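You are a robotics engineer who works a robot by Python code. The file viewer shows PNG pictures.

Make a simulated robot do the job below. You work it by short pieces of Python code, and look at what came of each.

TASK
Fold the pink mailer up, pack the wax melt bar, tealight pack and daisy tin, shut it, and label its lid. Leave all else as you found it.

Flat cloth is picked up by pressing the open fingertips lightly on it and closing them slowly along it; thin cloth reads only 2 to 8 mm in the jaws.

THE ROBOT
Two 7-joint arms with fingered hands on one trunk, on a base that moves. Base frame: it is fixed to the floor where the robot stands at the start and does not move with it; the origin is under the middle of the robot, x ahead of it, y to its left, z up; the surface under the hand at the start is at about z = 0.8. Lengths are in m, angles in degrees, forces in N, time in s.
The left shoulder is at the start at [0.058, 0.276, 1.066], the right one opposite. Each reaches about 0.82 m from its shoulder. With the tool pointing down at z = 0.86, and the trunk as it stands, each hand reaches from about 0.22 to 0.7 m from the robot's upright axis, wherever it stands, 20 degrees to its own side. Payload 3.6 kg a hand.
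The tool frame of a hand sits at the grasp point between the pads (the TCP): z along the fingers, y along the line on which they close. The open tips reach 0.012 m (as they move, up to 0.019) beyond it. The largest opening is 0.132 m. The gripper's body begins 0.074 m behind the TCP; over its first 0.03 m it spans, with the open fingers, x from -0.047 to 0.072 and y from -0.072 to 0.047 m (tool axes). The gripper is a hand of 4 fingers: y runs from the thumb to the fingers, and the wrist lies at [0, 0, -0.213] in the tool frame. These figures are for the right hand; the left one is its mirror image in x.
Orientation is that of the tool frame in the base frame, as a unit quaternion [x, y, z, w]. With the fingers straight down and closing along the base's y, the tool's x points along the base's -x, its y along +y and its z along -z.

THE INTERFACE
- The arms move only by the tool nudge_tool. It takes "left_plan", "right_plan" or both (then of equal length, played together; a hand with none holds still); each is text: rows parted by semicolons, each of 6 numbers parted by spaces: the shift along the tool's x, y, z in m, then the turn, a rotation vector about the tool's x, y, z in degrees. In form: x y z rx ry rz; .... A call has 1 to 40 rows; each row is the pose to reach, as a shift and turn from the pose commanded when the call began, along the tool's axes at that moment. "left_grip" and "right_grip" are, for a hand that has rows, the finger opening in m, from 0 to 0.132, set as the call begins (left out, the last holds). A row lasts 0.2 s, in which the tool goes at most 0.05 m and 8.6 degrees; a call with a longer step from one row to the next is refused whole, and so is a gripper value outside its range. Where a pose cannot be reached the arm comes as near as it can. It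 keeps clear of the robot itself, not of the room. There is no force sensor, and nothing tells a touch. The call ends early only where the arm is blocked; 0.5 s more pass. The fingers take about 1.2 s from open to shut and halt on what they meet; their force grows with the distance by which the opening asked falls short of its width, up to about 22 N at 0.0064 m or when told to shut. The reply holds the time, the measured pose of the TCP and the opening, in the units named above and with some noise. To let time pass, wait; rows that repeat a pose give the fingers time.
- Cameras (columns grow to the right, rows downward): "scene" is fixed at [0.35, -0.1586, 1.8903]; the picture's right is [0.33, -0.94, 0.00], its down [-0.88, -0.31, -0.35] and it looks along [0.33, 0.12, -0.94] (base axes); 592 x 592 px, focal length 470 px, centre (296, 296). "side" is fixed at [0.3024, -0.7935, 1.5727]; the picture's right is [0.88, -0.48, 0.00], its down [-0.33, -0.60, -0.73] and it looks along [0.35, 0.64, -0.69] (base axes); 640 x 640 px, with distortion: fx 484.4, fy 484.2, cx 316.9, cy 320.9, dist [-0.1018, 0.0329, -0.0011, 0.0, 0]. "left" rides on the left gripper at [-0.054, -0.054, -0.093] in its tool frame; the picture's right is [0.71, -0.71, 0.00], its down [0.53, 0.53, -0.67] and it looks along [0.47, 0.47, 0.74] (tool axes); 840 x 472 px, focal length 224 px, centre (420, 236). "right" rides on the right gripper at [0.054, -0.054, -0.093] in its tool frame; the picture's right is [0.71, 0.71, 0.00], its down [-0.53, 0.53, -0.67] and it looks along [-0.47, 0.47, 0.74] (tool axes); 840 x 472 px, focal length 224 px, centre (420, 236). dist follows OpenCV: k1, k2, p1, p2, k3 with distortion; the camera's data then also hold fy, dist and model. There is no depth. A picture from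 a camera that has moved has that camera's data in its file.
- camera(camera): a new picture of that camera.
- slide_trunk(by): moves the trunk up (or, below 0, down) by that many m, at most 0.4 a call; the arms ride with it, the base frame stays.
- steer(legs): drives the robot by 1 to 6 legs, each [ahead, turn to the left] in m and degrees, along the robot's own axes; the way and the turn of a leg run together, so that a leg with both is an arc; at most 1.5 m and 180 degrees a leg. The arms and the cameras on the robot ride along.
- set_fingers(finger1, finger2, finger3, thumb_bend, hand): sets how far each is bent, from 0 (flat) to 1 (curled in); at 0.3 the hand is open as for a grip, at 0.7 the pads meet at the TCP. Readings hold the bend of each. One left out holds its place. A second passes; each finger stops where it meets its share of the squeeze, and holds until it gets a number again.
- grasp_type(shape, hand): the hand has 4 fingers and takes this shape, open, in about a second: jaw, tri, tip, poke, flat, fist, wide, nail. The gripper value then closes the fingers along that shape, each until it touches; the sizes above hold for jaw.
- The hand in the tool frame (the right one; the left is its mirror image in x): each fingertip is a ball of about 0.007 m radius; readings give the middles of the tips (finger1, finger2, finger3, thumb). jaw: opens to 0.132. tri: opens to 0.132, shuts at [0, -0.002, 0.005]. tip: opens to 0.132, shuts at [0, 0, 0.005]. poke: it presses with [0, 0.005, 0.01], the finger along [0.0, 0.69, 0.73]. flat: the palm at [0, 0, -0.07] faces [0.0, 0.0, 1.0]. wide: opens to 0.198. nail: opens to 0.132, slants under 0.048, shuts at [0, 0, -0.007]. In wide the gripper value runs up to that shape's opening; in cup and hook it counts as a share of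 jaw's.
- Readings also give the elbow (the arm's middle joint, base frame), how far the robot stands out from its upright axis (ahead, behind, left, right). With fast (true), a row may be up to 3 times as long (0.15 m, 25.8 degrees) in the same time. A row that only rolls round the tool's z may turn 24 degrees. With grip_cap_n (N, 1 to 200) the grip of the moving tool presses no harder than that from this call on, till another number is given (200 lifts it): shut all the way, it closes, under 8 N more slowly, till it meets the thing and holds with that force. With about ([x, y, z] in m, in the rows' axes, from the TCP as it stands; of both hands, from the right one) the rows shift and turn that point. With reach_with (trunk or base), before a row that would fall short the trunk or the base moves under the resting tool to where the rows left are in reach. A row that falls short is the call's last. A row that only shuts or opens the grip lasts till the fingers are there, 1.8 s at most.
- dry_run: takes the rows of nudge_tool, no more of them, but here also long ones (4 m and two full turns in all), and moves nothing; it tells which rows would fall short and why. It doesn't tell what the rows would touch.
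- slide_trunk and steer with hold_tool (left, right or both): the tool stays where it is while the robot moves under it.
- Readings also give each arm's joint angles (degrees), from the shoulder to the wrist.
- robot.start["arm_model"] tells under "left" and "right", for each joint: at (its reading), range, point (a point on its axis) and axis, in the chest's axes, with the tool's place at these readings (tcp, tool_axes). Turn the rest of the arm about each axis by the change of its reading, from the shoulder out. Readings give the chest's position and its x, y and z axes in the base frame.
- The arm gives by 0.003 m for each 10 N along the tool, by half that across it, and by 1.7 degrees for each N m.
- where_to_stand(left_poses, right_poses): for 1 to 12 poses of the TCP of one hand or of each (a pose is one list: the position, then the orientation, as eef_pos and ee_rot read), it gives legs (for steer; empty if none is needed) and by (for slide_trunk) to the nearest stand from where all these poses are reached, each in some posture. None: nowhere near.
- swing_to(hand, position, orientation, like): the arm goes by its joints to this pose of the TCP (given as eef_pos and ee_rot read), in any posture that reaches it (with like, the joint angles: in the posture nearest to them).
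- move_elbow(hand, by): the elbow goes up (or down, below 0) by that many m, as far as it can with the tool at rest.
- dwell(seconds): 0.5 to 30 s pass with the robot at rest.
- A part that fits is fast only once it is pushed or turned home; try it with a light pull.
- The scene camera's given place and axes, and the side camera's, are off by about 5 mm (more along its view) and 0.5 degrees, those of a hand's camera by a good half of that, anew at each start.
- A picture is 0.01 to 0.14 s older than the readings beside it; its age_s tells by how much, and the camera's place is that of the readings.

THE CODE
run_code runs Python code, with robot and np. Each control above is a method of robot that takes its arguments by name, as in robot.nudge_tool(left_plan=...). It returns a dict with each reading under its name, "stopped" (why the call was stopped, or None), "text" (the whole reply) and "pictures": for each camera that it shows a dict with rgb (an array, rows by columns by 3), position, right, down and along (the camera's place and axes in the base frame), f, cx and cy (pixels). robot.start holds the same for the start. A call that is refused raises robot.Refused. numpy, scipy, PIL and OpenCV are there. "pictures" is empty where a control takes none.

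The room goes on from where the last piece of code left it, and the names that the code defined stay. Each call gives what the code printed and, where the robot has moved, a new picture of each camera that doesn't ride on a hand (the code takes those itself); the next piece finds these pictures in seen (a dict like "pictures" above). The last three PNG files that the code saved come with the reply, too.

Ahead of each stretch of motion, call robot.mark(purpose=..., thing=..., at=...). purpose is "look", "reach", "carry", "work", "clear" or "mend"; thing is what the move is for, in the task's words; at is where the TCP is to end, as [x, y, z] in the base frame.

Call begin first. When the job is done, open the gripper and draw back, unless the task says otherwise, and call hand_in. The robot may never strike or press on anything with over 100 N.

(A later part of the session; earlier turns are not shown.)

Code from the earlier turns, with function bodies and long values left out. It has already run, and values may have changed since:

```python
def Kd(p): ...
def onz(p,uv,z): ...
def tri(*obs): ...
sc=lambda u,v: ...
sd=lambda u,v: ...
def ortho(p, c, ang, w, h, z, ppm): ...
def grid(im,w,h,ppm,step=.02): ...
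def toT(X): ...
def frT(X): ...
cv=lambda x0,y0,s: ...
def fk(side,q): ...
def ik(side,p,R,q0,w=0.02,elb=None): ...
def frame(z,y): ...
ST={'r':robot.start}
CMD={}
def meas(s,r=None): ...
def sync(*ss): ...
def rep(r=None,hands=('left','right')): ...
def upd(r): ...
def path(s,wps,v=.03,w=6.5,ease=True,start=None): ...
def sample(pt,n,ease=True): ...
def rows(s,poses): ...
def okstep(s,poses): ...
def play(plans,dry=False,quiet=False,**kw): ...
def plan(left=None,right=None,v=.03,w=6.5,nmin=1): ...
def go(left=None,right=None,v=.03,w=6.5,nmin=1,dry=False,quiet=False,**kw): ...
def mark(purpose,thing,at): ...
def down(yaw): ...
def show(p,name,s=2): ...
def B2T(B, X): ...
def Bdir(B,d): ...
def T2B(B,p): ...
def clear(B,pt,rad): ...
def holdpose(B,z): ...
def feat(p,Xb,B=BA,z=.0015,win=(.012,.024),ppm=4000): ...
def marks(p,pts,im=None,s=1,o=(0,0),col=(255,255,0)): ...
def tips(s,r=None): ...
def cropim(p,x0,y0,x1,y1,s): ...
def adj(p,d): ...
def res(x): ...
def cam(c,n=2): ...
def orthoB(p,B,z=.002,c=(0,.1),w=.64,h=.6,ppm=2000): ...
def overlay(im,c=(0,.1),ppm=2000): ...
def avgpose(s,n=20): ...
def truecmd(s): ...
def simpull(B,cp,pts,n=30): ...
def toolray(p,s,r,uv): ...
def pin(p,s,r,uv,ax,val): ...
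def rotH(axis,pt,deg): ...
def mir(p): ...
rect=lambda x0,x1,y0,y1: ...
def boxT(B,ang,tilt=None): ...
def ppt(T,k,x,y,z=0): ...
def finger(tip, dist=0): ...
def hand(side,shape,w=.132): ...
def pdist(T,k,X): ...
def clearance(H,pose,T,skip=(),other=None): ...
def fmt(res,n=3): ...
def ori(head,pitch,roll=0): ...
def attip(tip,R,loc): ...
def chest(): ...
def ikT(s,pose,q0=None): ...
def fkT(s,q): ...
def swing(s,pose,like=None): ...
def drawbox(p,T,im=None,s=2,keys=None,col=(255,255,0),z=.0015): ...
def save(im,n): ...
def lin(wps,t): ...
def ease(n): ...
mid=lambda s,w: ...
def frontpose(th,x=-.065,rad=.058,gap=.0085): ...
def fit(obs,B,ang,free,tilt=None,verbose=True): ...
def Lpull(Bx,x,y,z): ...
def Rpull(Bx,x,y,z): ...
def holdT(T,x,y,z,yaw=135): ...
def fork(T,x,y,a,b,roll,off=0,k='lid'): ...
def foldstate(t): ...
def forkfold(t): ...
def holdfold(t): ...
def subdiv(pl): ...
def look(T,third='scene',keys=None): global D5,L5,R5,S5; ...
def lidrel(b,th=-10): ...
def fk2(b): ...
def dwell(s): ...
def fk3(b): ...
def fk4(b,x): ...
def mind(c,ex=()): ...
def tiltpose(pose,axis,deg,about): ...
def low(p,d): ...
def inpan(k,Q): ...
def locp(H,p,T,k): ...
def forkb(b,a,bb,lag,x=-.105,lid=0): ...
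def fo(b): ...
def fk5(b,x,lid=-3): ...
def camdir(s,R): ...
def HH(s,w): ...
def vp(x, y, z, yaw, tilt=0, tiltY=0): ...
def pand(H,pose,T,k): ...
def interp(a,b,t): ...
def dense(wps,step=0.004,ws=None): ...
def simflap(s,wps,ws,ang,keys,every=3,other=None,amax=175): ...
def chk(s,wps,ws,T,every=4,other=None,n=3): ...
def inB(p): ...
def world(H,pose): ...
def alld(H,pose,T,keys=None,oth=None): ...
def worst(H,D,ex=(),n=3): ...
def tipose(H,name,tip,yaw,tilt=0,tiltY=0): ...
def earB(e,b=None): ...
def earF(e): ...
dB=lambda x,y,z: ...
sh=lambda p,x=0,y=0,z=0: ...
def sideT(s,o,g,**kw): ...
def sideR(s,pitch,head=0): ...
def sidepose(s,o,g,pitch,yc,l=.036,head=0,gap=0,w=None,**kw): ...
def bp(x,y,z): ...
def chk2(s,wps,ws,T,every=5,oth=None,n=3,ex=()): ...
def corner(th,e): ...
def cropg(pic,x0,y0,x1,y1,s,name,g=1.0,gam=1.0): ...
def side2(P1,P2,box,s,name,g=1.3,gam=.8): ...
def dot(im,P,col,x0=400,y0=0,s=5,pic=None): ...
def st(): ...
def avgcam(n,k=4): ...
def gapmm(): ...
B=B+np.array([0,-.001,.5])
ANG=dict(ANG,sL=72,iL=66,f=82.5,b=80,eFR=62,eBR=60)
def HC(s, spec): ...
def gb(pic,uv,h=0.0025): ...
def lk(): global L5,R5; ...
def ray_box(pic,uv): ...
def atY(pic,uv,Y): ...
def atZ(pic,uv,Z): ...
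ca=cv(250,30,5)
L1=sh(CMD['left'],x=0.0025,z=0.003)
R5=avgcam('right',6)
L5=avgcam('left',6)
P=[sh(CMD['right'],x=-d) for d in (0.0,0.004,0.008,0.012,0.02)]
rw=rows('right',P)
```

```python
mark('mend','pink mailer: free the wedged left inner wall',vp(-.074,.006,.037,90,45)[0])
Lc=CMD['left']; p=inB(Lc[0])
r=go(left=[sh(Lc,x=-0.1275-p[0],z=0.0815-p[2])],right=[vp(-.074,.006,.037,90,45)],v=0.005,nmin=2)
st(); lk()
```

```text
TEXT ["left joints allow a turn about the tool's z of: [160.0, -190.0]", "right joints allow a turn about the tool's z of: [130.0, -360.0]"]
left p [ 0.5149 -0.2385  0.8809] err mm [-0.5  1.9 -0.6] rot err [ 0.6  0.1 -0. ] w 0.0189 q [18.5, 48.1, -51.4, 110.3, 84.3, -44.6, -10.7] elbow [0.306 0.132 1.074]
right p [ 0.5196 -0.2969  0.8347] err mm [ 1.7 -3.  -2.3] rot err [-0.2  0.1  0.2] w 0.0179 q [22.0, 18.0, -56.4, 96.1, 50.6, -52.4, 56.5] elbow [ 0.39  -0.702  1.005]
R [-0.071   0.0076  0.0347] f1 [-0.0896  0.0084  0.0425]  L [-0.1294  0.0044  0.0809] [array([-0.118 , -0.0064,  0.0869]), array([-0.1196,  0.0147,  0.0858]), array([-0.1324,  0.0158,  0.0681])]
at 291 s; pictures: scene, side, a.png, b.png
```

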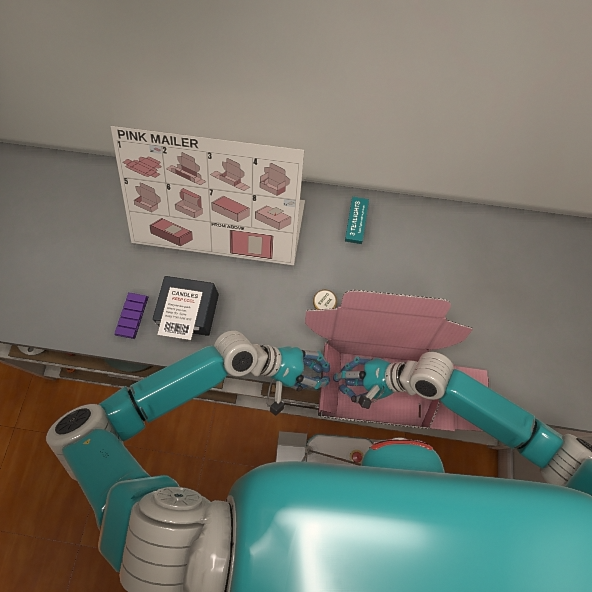

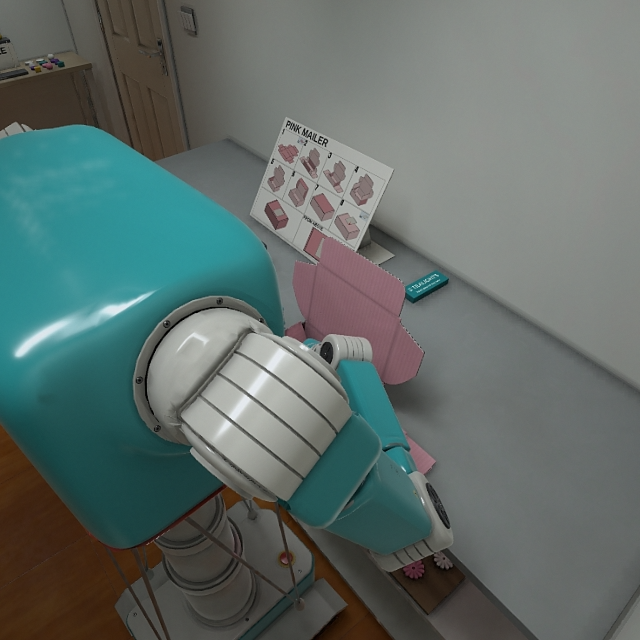

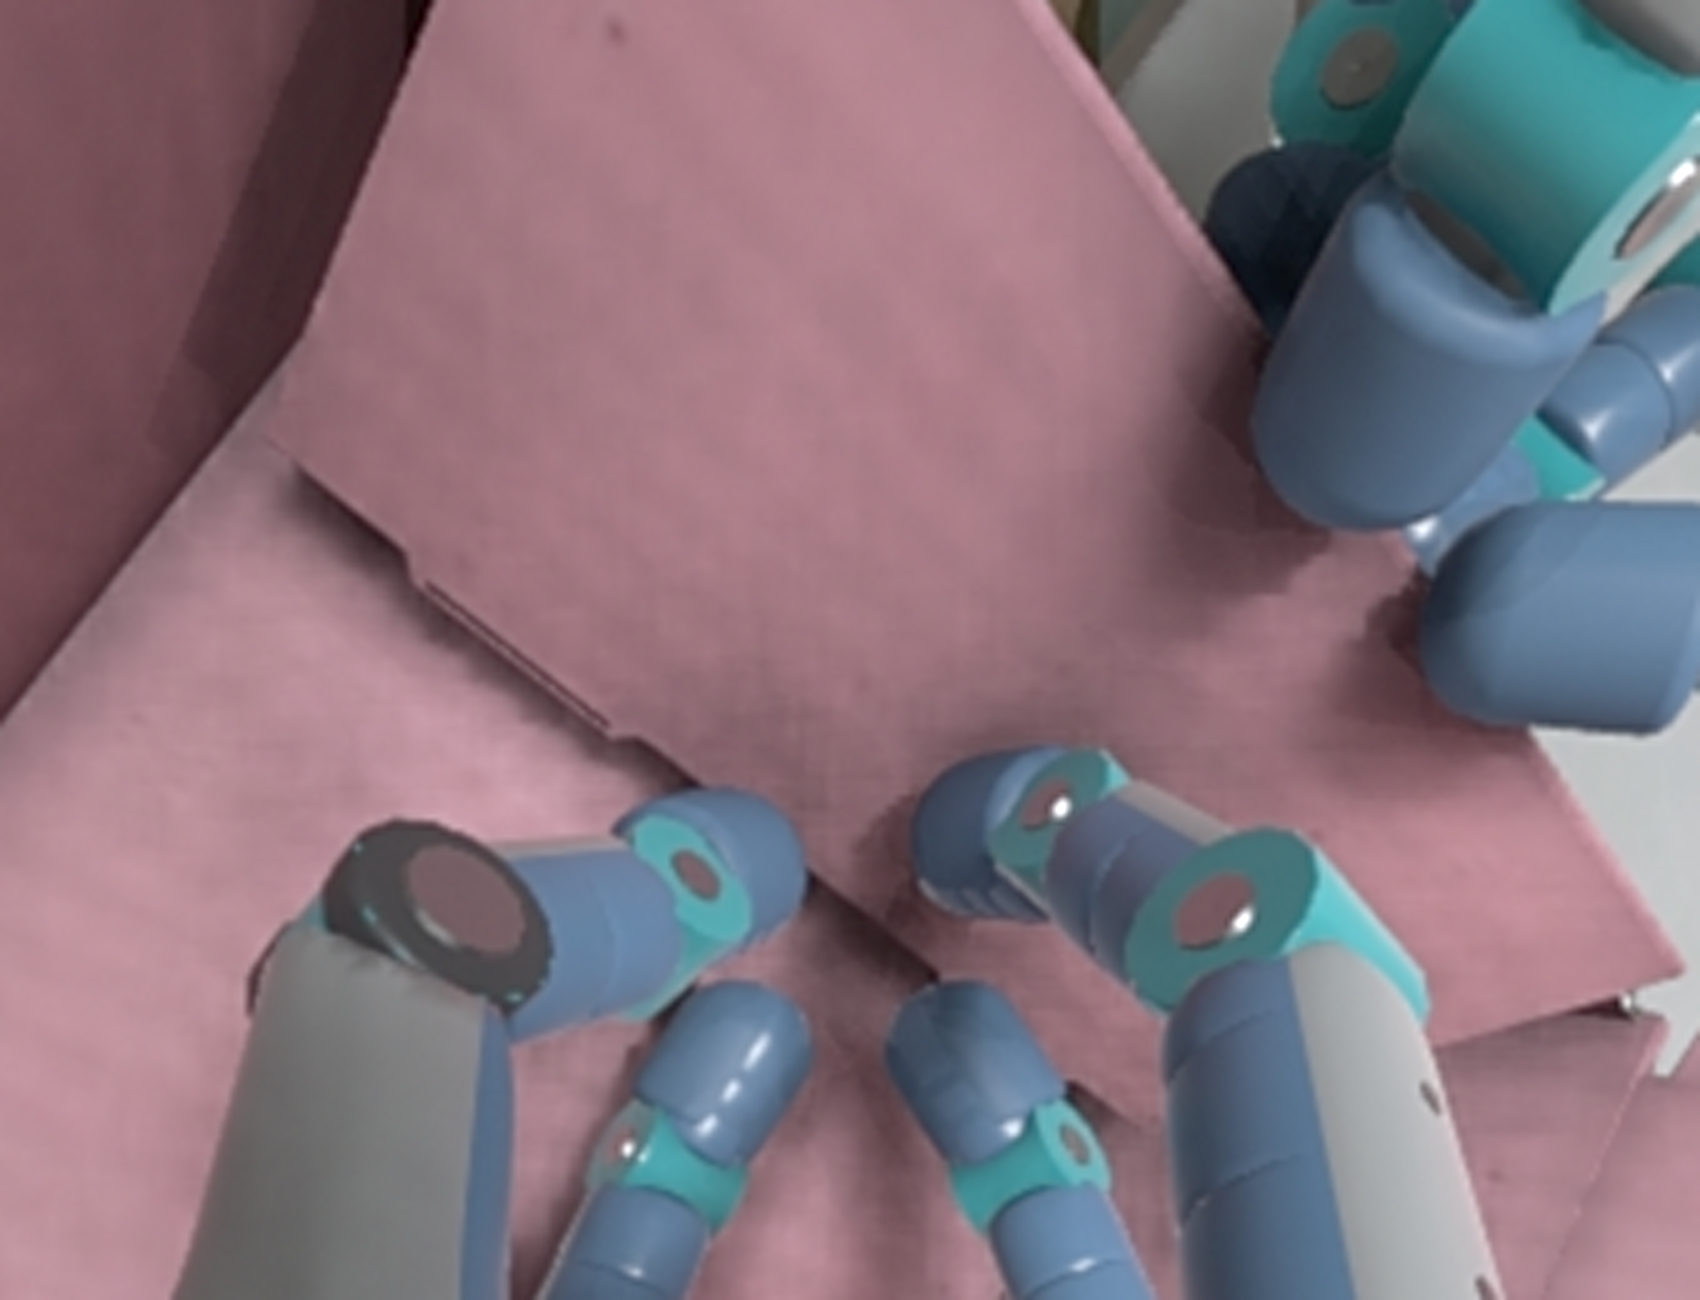

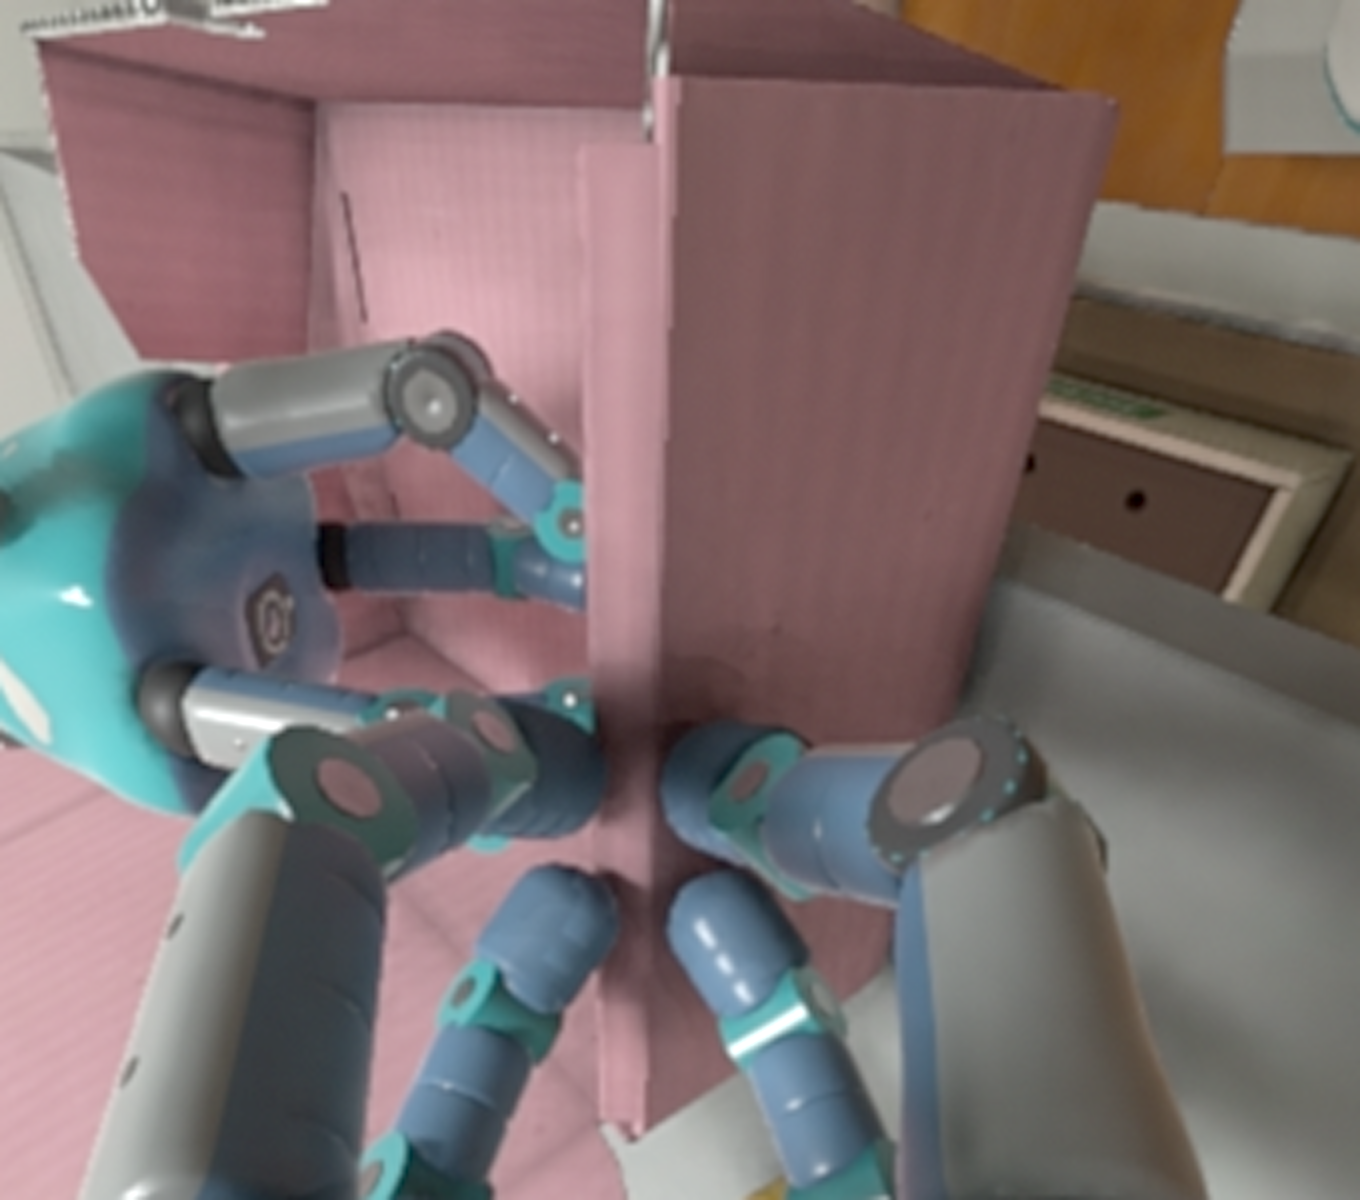

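```python
S0=avgcam('scene',4)
mark('work','pink mailer: press the left wall top down',vp(-.1275,.0048,.077,45,-52)[0])
Lc=CMD['left']; p=inB(Lc[0])
r=go(left=[sh(Lc,x=-0.1275-p[0],z=0.064-p[2])],right=[vp(-.074,.006,.034,90,45)],v=0.005,nmin=4)
st(); lk()
S1=avgcam('scene',4)
from PIL import Image
a=np.hstack([np.array(Image.fromarray(np.uint8(S['rgb'][280:440,300:500])).resize((800,640),Image.BICUBIC)) for S in (S0,S1)])
Image.fromarray(a).save('c.png')
```

```text
TEXT ["left joints allow a turn about the tool's z of: [150.0, -190.0]", "right joints allow a turn about the tool's z of: [130.0, -360.0]"]
left p [ 0.5153 -0.2392  0.8746] err mm [ 0.   1.2 10.6] rot err [-0.5 -1.  -0.1] w 0.0175 q [17.9, 47.3, -51.2, 108.3, 86.2, -43.7, -14.7] elbow [0.304 0.128 1.072]
right p [ 0.5186 -0.2961  0.8357] err mm [ 0.7 -2.2  1.7] rot err [ 0.1 -0.2 -0. ] w 0.0191 q [22.0, 17.8, -56.4, 95.6, 50.8, -51.9, 56.1] elbow [ 0.39  -0.702  1.005]
R [-0.0718  0.0067  0.0357] f1 [-0.0893  0.0071  0.0449]  L [-0.1287  0.0048  0.0746] [array([-0.1158, -0.0082,  0.0819]), array([-0.118 ,  0.0174,  0.0816]), array([-0.1312,  0.0145,  0.0653])]
at 292 s; pictures: scene, side, a.png, b.png, c.png
```

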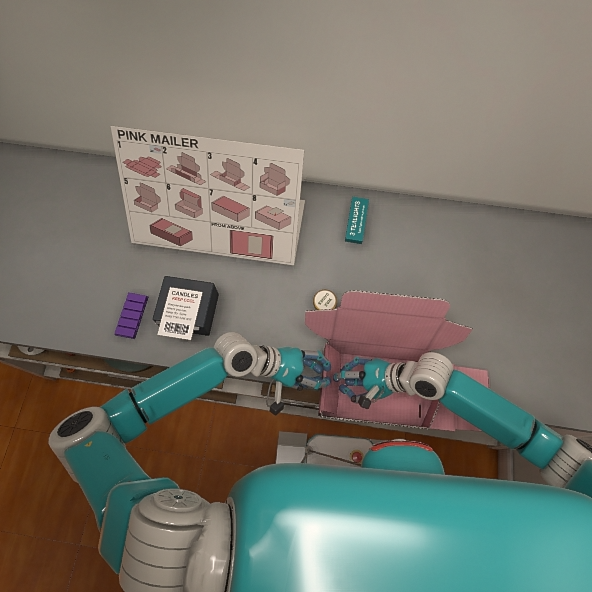

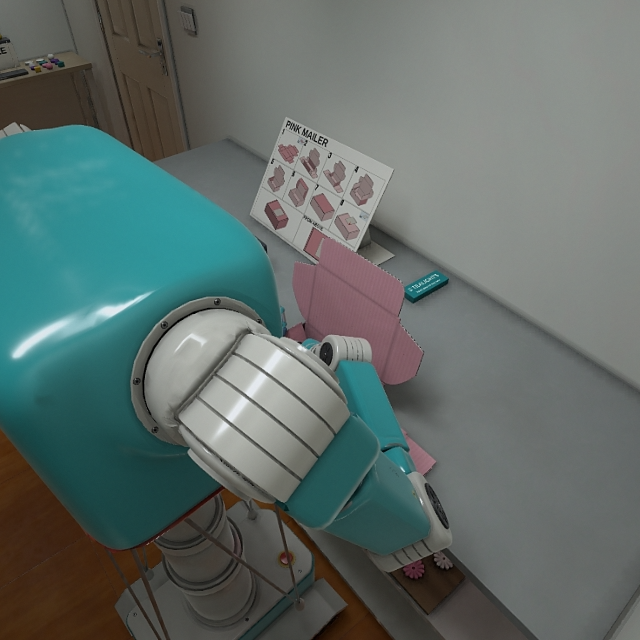

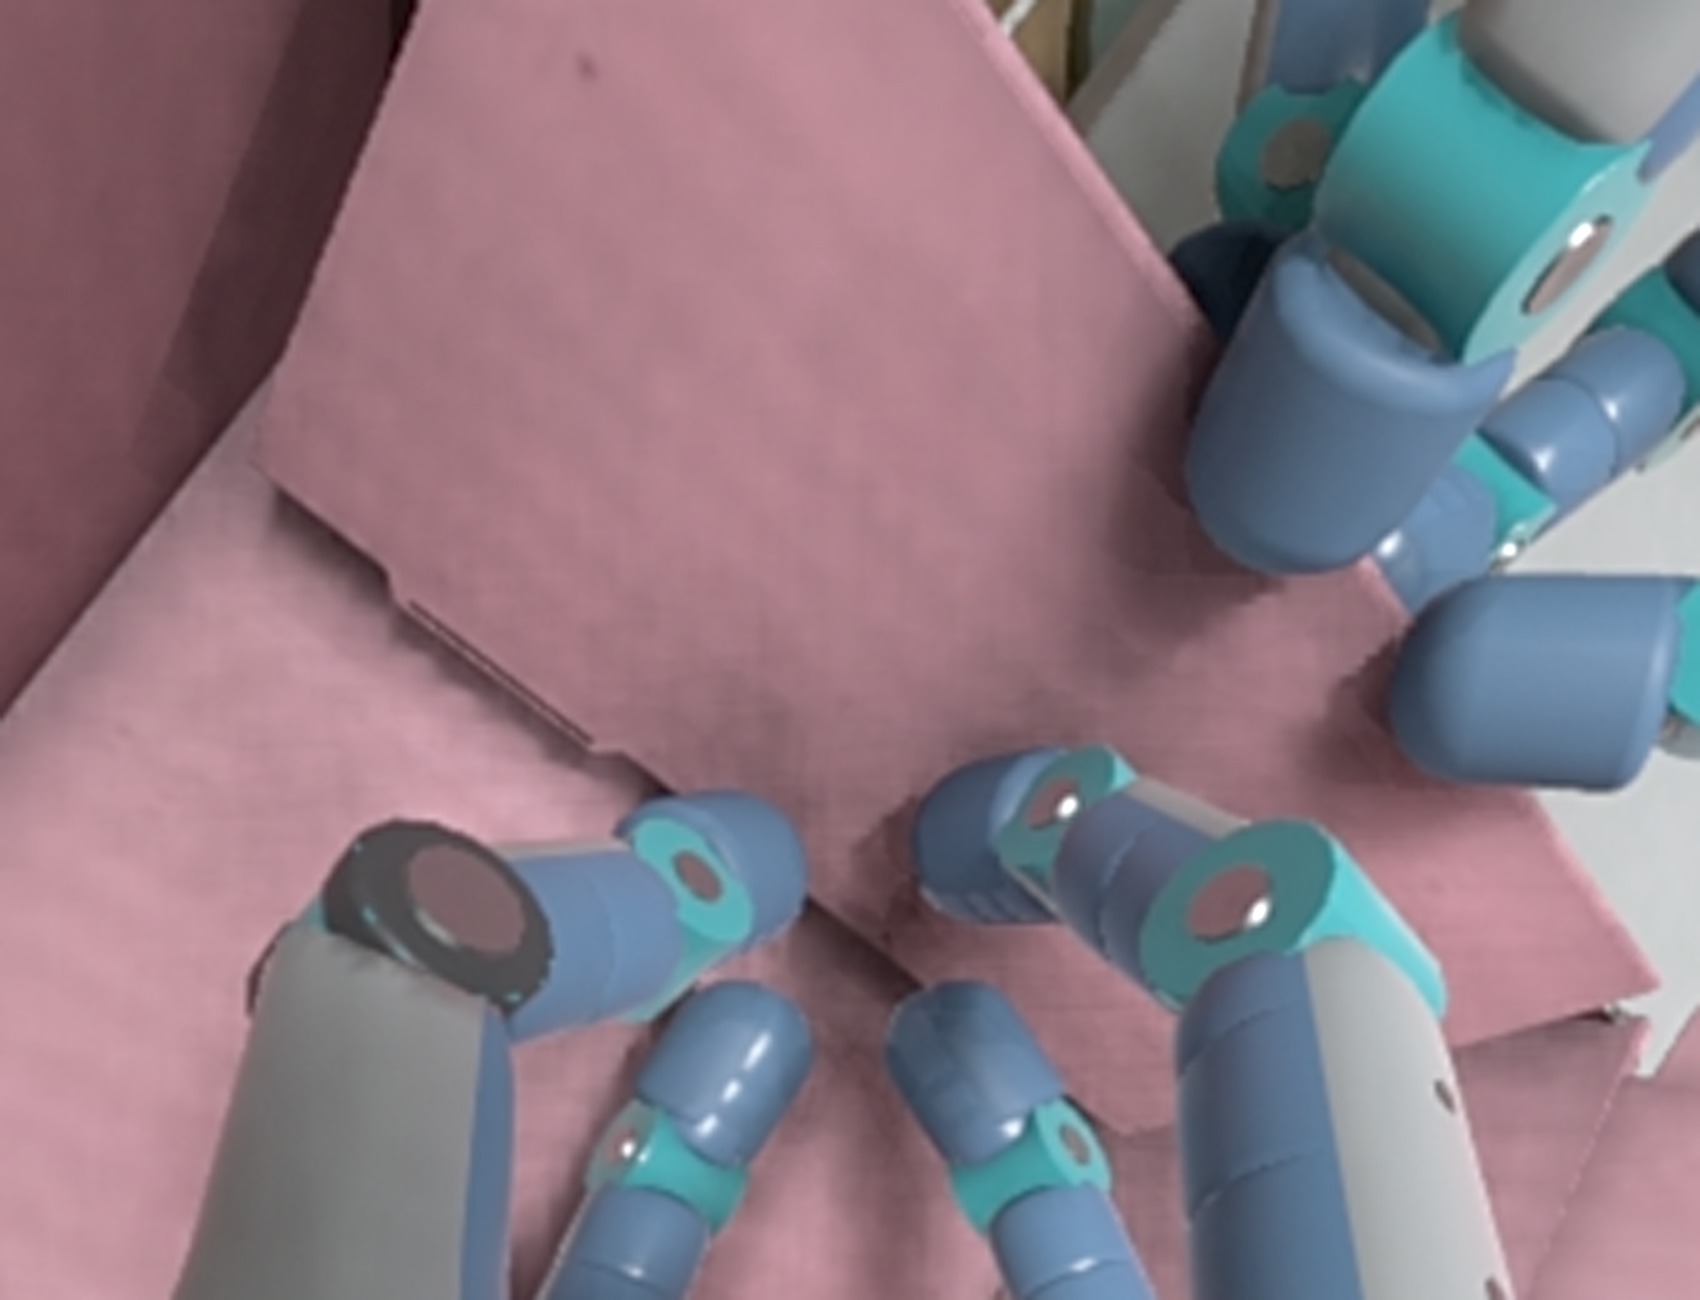

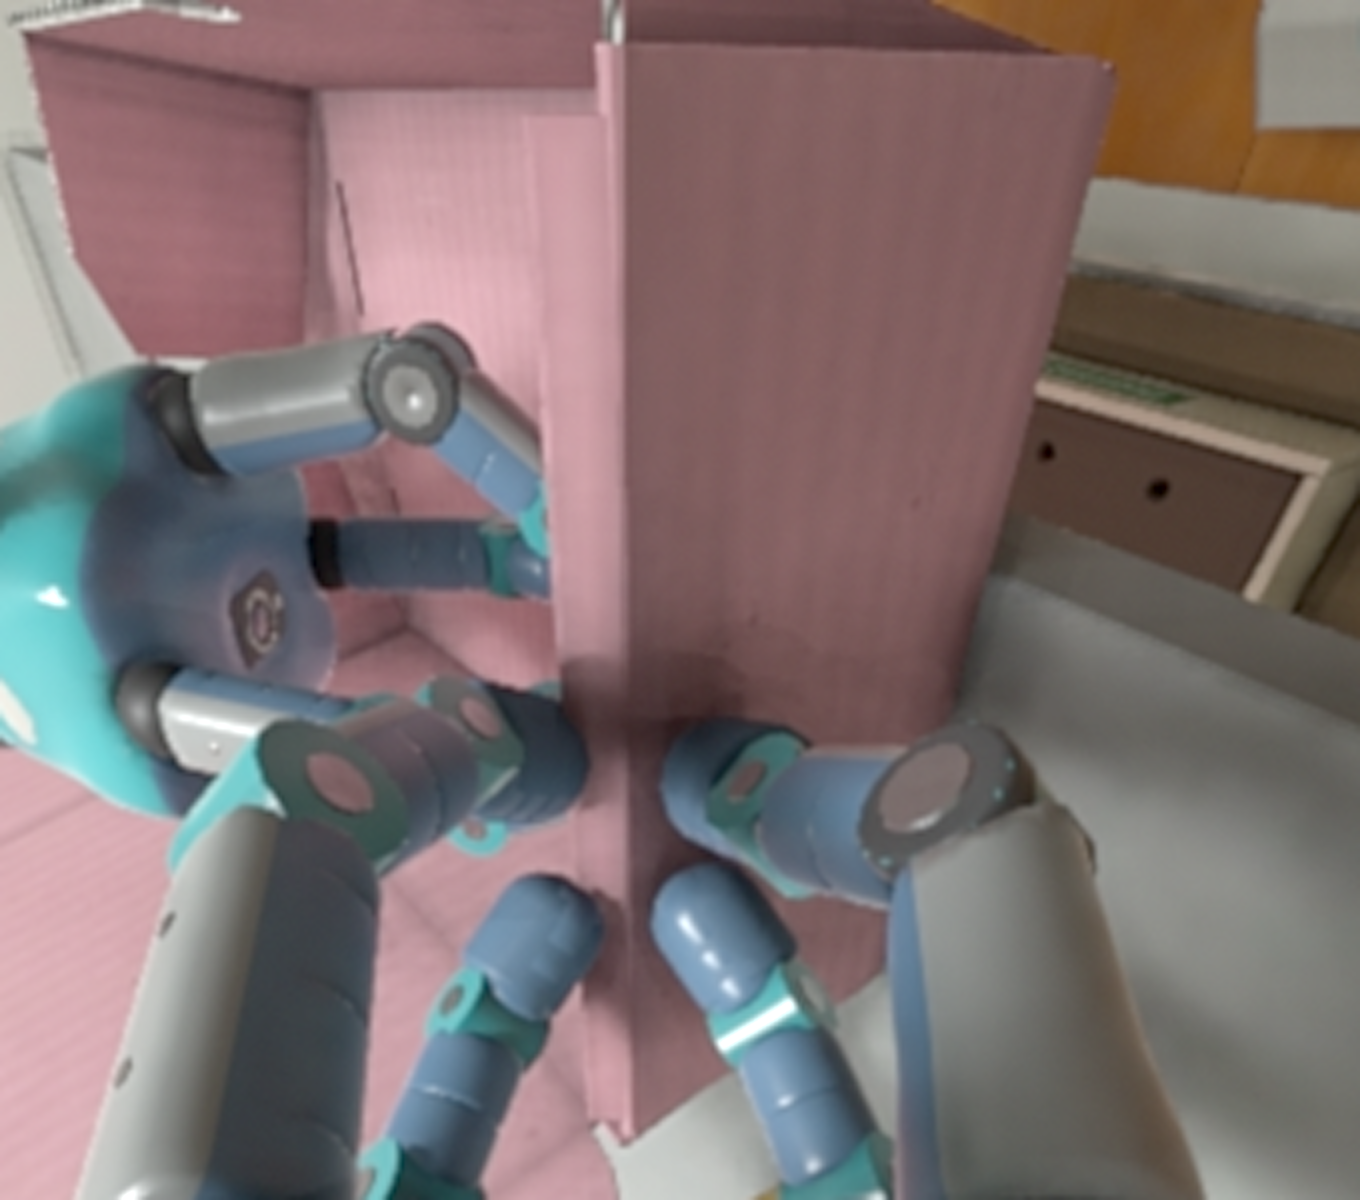

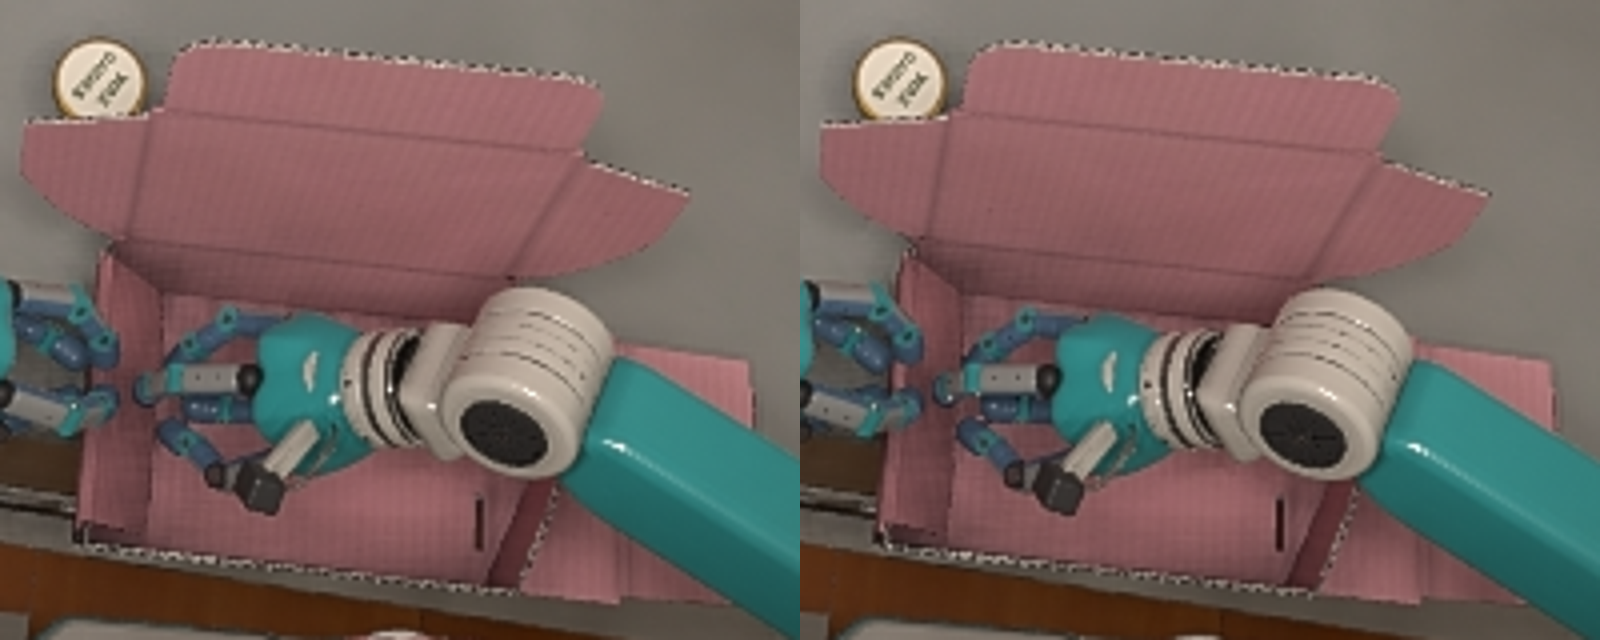

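```python
mark('work','pink mailer: left inner wall to its slots',vp(-.086,.006,.028,90,45)[0])
Lc=CMD['left']; p=inB(Lc[0])
r=go(left=[sh(Lc,x=-0.126-p[0],z=0.070-p[2])],right=[vp(-.078,.006,.030,90,45),vp(-.086,.006,.027,90,45)],v=0.004,nmin=4)
st(); lk()
```

```text
TEXT ["left joints allow a turn about the tool's z of: [160.0, -190.0]", "right joints allow a turn about the tool's z of: [120.0, -360.0]"]
left p [ 0.5161 -0.2375  0.8767] err mm [0.7 4.4 6.7] rot err [-0.1 -0.5  0.4] w 0.0191 q [17.9, 47.5, -51.2, 109.0, 85.1, -43.8, -13.0] elbow [0.308 0.129 1.072]
right p [ 0.5197 -0.2862  0.831 ] err mm [ 2.1 -4.3  4. ] rot err [ 0.3 -0.1  0.1] w 0.0191 q [22.2, 16.3, -56.8, 93.9, 50.3, -51.2, 55.9] elbow [ 0.39  -0.696  1.005]
R [-0.0816  0.008   0.031 ] f1 [-0.0926  0.0081  0.0372]  L [-0.1304  0.0056  0.0767] [array([-0.1178, -0.0062,  0.0829]), array([-0.1195,  0.0173,  0.0832]), array([-0.1334,  0.0165,  0.067 ])]
at 293 s; pictures: scene, side, a.png, b.png
```

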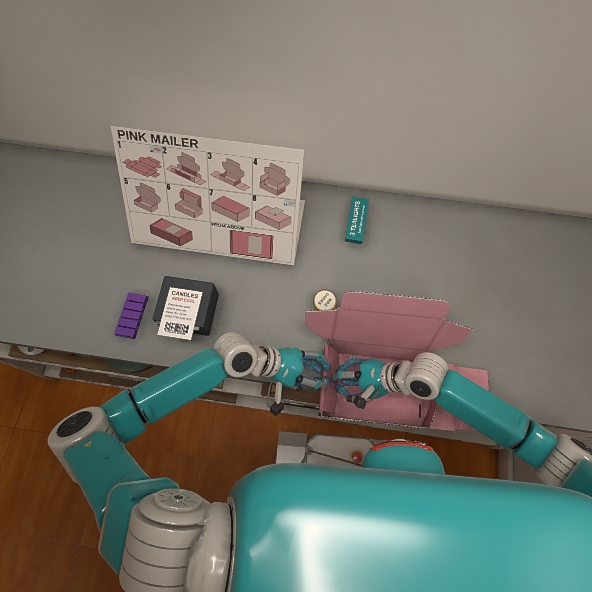

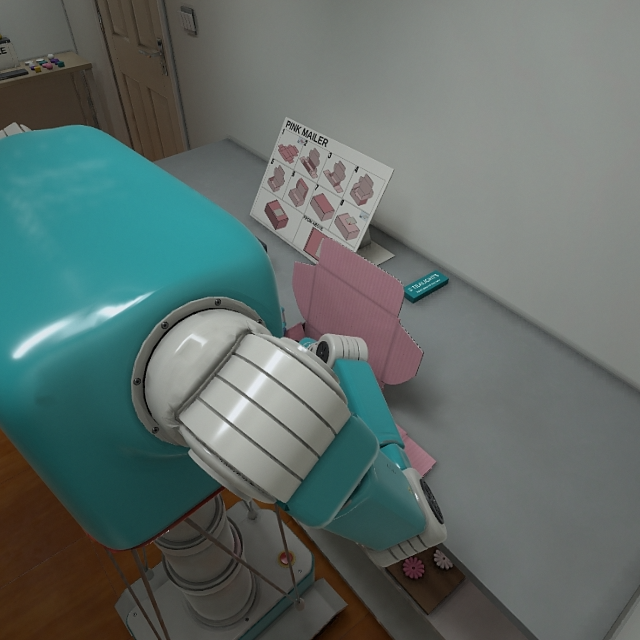

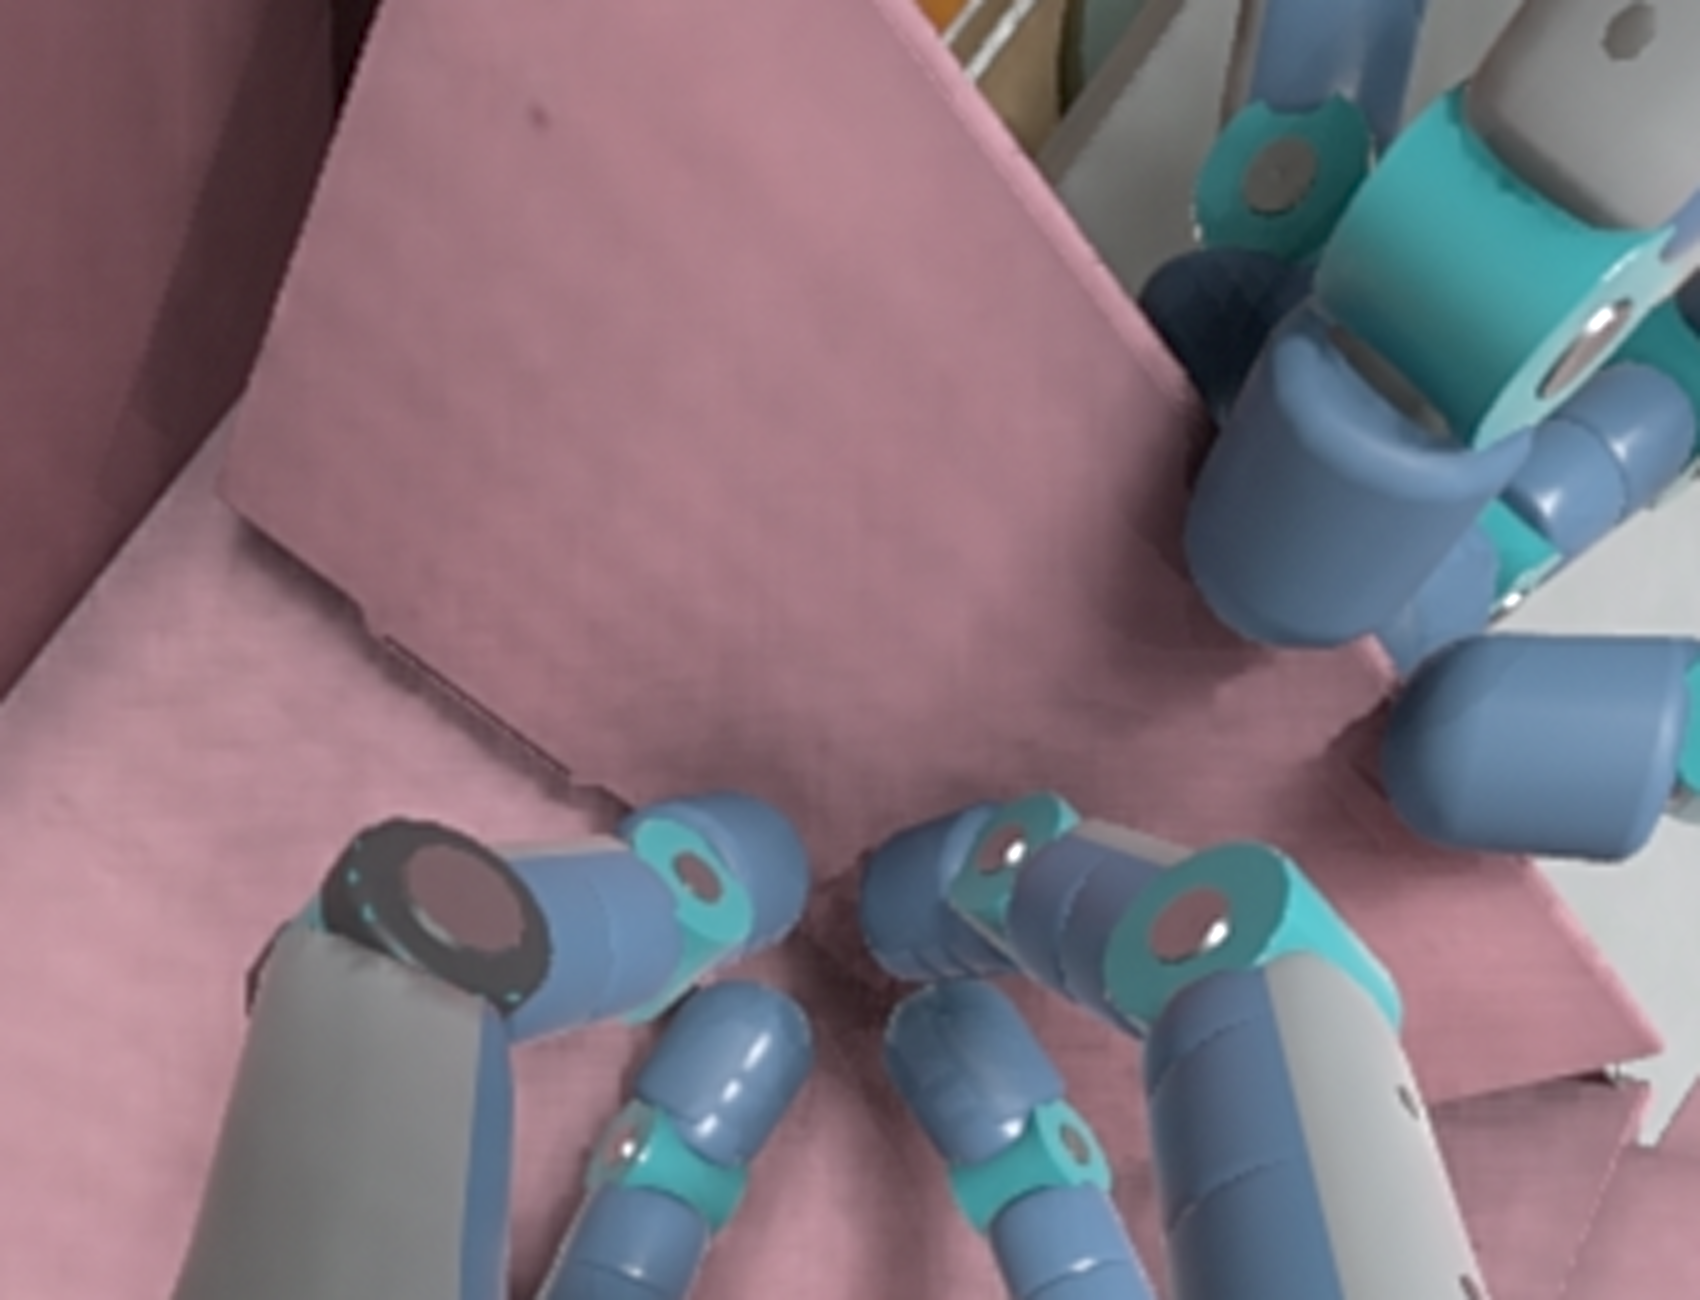

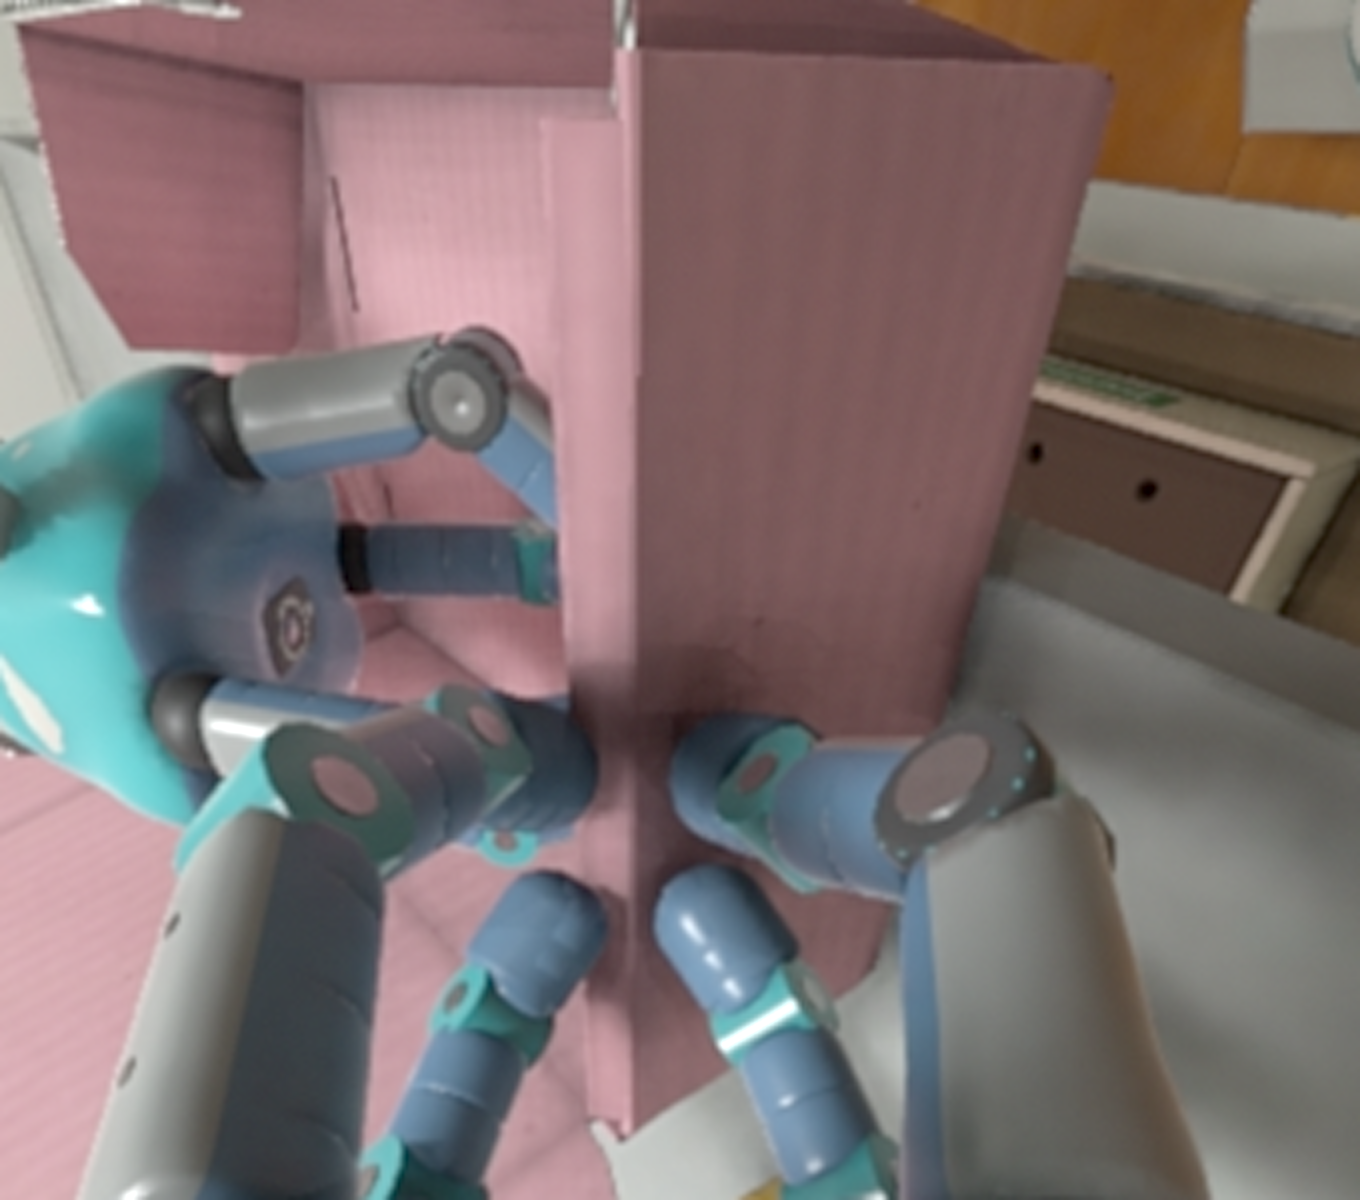

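```python
R5=avgcam('right',6); L5=avgcam('left',6)
cropg(R5,280,110,390,200,14,'a.png',1.5,0.8)
for Z in (0.003,0.006,0.009):
    print(Z,atZ(R5,ca(215,490),Z),atZ(R5,ca(365,630),Z),atZ(R5,ca(570,785),Z))
print('crease',atZ(R5,ca(0,705),0.0025),atZ(R5,ca(240,400),0.0025))
for Z in (0.070,0.074): print('top',atZ(R5,ca(1662,1050),Z),atZ(R5,ca(910,0),Z))
cb=cv(260,0,4)
for Z in (0.0,): print('Lbase',atZ(L5,cb(1113,85),Z),atZ(L5,cb(1040,350),Z),atZ(L5,cb(955,715),Z))
for Z in (0.068,0.072,0.076): print('Ltop',Z,atZ(L5,cb(638,52),Z),atZ(L5,cb(636,650),Z),atZ(L5,cb(625,1138),Z),'inner',atZ(L5,cb(542,118),Z),atZ(L5,cb(592,1122),Z))
```

```text
0.003 [-0.0902 -0.0698  0.003 ] [-0.088  -0.0518  0.003 ] [-0.0881 -0.0249  0.003 ]
0.006 [-0.0894 -0.0693  0.006 ] [-0.0873 -0.0517  0.006 ] [-0.0874 -0.0255  0.006 ]
0.009 [-0.0885 -0.0689  0.009 ] [-0.0865 -0.0517  0.009 ] [-0.0866 -0.026   0.009 ]
crease [-0.0606 -0.0723  0.0025] [-0.0994 -0.0729  0.0025]
top [-0.1284  0.0885  0.07  ] [-0.1273 -0.0474  0.07  ]
top [-0.124   0.0803  0.074 ] [-0.1229 -0.0475  0.074 ]
Lbase [-0.1214 -0.0736  0.    ] [-0.1217 -0.0472  0.    ] [-0.1252  0.0075  0.    ]
Ltop 0.068 [-0.1181 -0.0749  0.068 ] [-0.1193 -0.0218  0.068 ] [-0.1187  0.0874  0.068 ] inner [-0.1029 -0.0703  0.068 ] [-0.1065  0.0958  0.068 ]
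Ltop 0.072 [-0.1232 -0.0749  0.072 ] [-0.1244 -0.025   0.072 ] [-0.1238  0.0775  0.072 ] inner [-0.109  -0.0705  0.072 ] [-0.1124  0.0854  0.072 ]
Ltop 0.076 [-0.1284 -0.0748  0.076 ] [-0.1295 -0.0282  0.076 ] [-0.129   0.0677  0.076 ] inner [-0.1151 -0.0707  0.076 ] [-0.1183  0.075   0.076 ]
at 293 s; pictures: a.png
```

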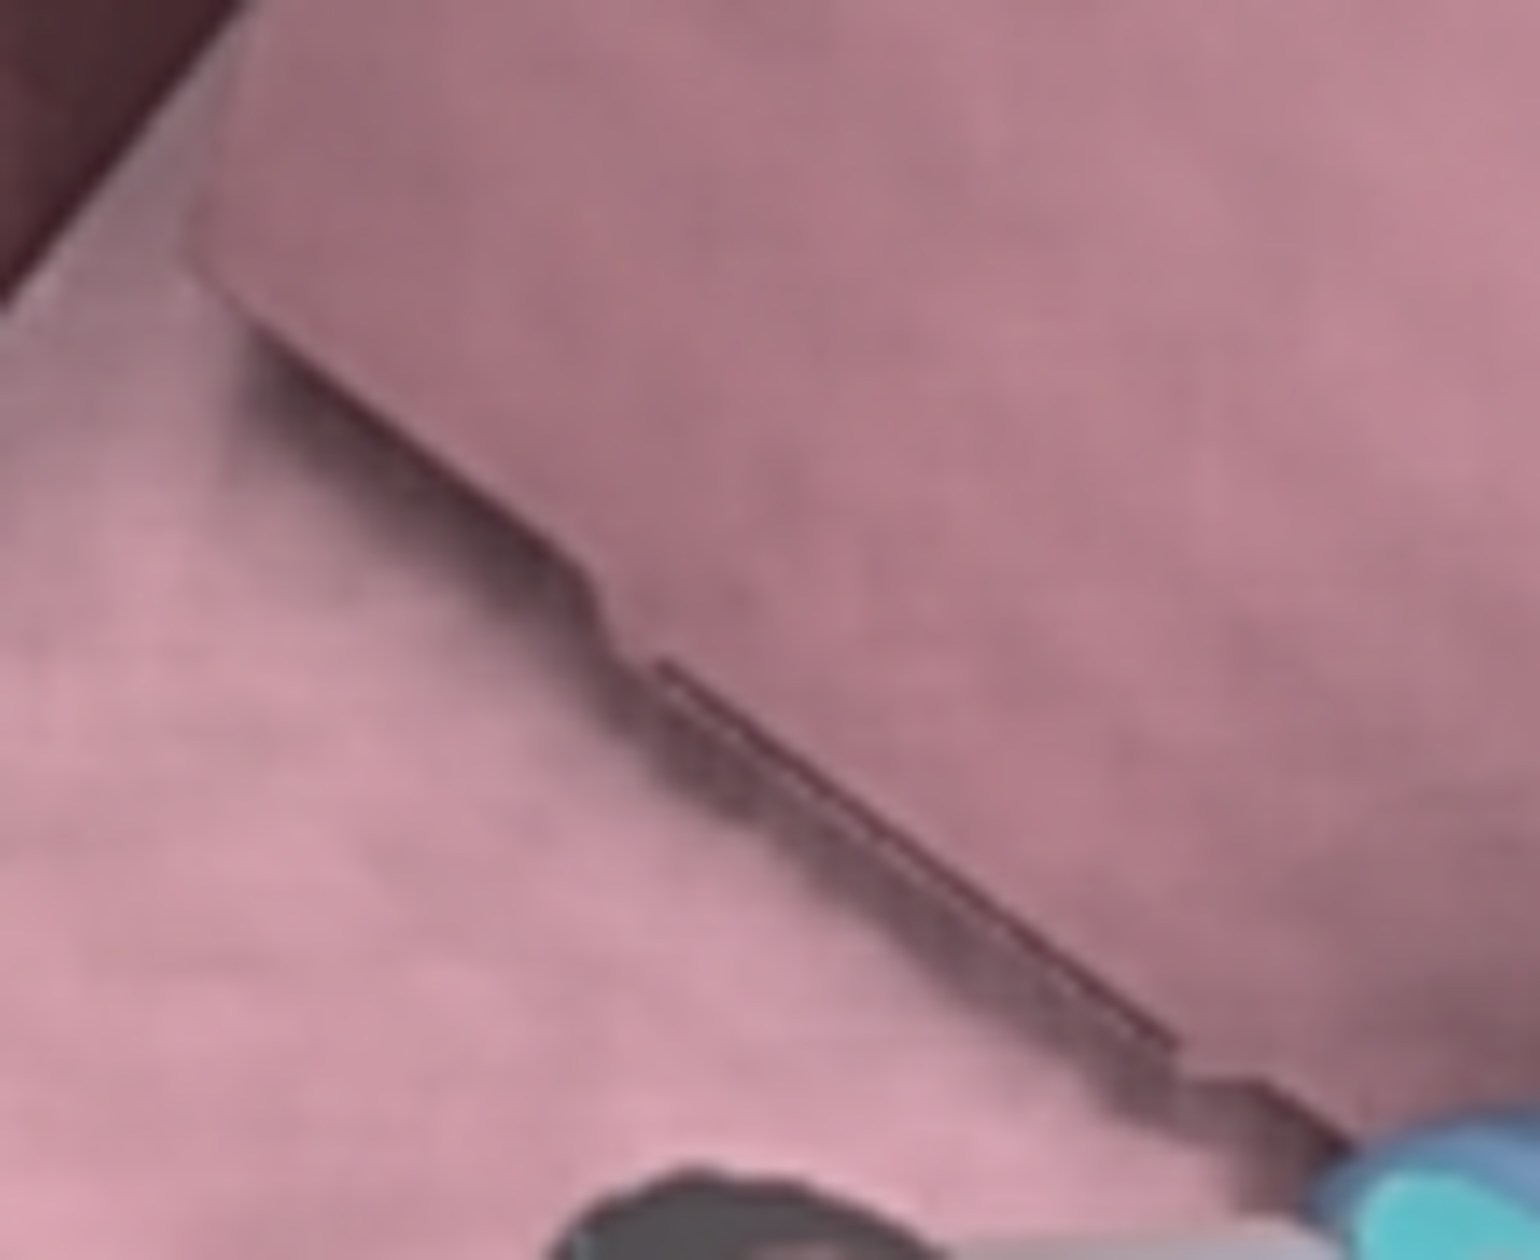

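```python
B_old=B.copy()
Lc=CMD['left']; p=inB(Lc[0]); Lt=sh(Lc,x=-0.129-p[0],z=0.071-p[2])
B=np.array([B[0]+0.0012,B[1]+0.005,B[2]+0.6])
ANG.update(f=82,b=79,eFR=70,eBR=70,oL=87,sL=56,iL=82)
T=boxT(B,ANG)
wa=[vp(-.060,.004,.050,90,45),vp(-.035,.004,.075,90,44),vp(.005,.002,.103,90,42)]
wb=[vp(.06,.0,.124,90,42),vp(.118,0,.122,90,45),vp(.150,0,.090,90,50),vp(.140,0,.059,90,52)]
chk2('right',[wa[-1]]+wb,[0.018,0.06,0.08,0.08,0.08],T,every=8)
```

```text
0.08 [0.01  0.002 0.105] [(47, 'f2p', 'lid'), (59, 'palm', 'wR'), (64, 'thp', 'f')]
0.75 [0.046 0.001 0.119] [(40, 'f2p', 'lid'), (46, 'f3p', 'eBR'), (47, 'f3p', 'eFR')]
1.00 [0.06  0.    0.124] [(38, 'f2p', 'lid'), (42, 'f2p', 'wR'), (43, 'f3p', 'eBR')]
1.42 [0.084 0.    0.123] [(32, 'f3tip', 'eBR'), (32, 'f3tip', 'eFR'), (35, 'f2p', 'wR')]
2.00 [0.118 0.    0.122] [(21, 'f3tip', 'eBR'), (21, 'f3tip', 'eFR'), (32, 'f2p', 'wR')]
2.10 [0.121 0.    0.119] [(20, 'f3tip', 'eBR'), (20, 'f3tip', 'eFR'), (31, 'f2p', 'wR')]
2.90 [0.147 0.    0.093] [(12, 'f2tip', 'eBR'), (14, 'thtip', 'eFR'), (31, 'f2p', 'wR')]
3.00 [0.15 0.   0.09] [(13, 'f2tip', 'eBR'), (15, 'thtip', 'eFR'), (33, 'f2p', 'wR')]
4.00 [0.14  0.    0.059] [(1, 'f2tip', 'eBR'), (2, 'thtip', 'eFR'), (9, 'f3tip', 'oR')]
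at 293 s; pictures: none, as the robot has not moved
```

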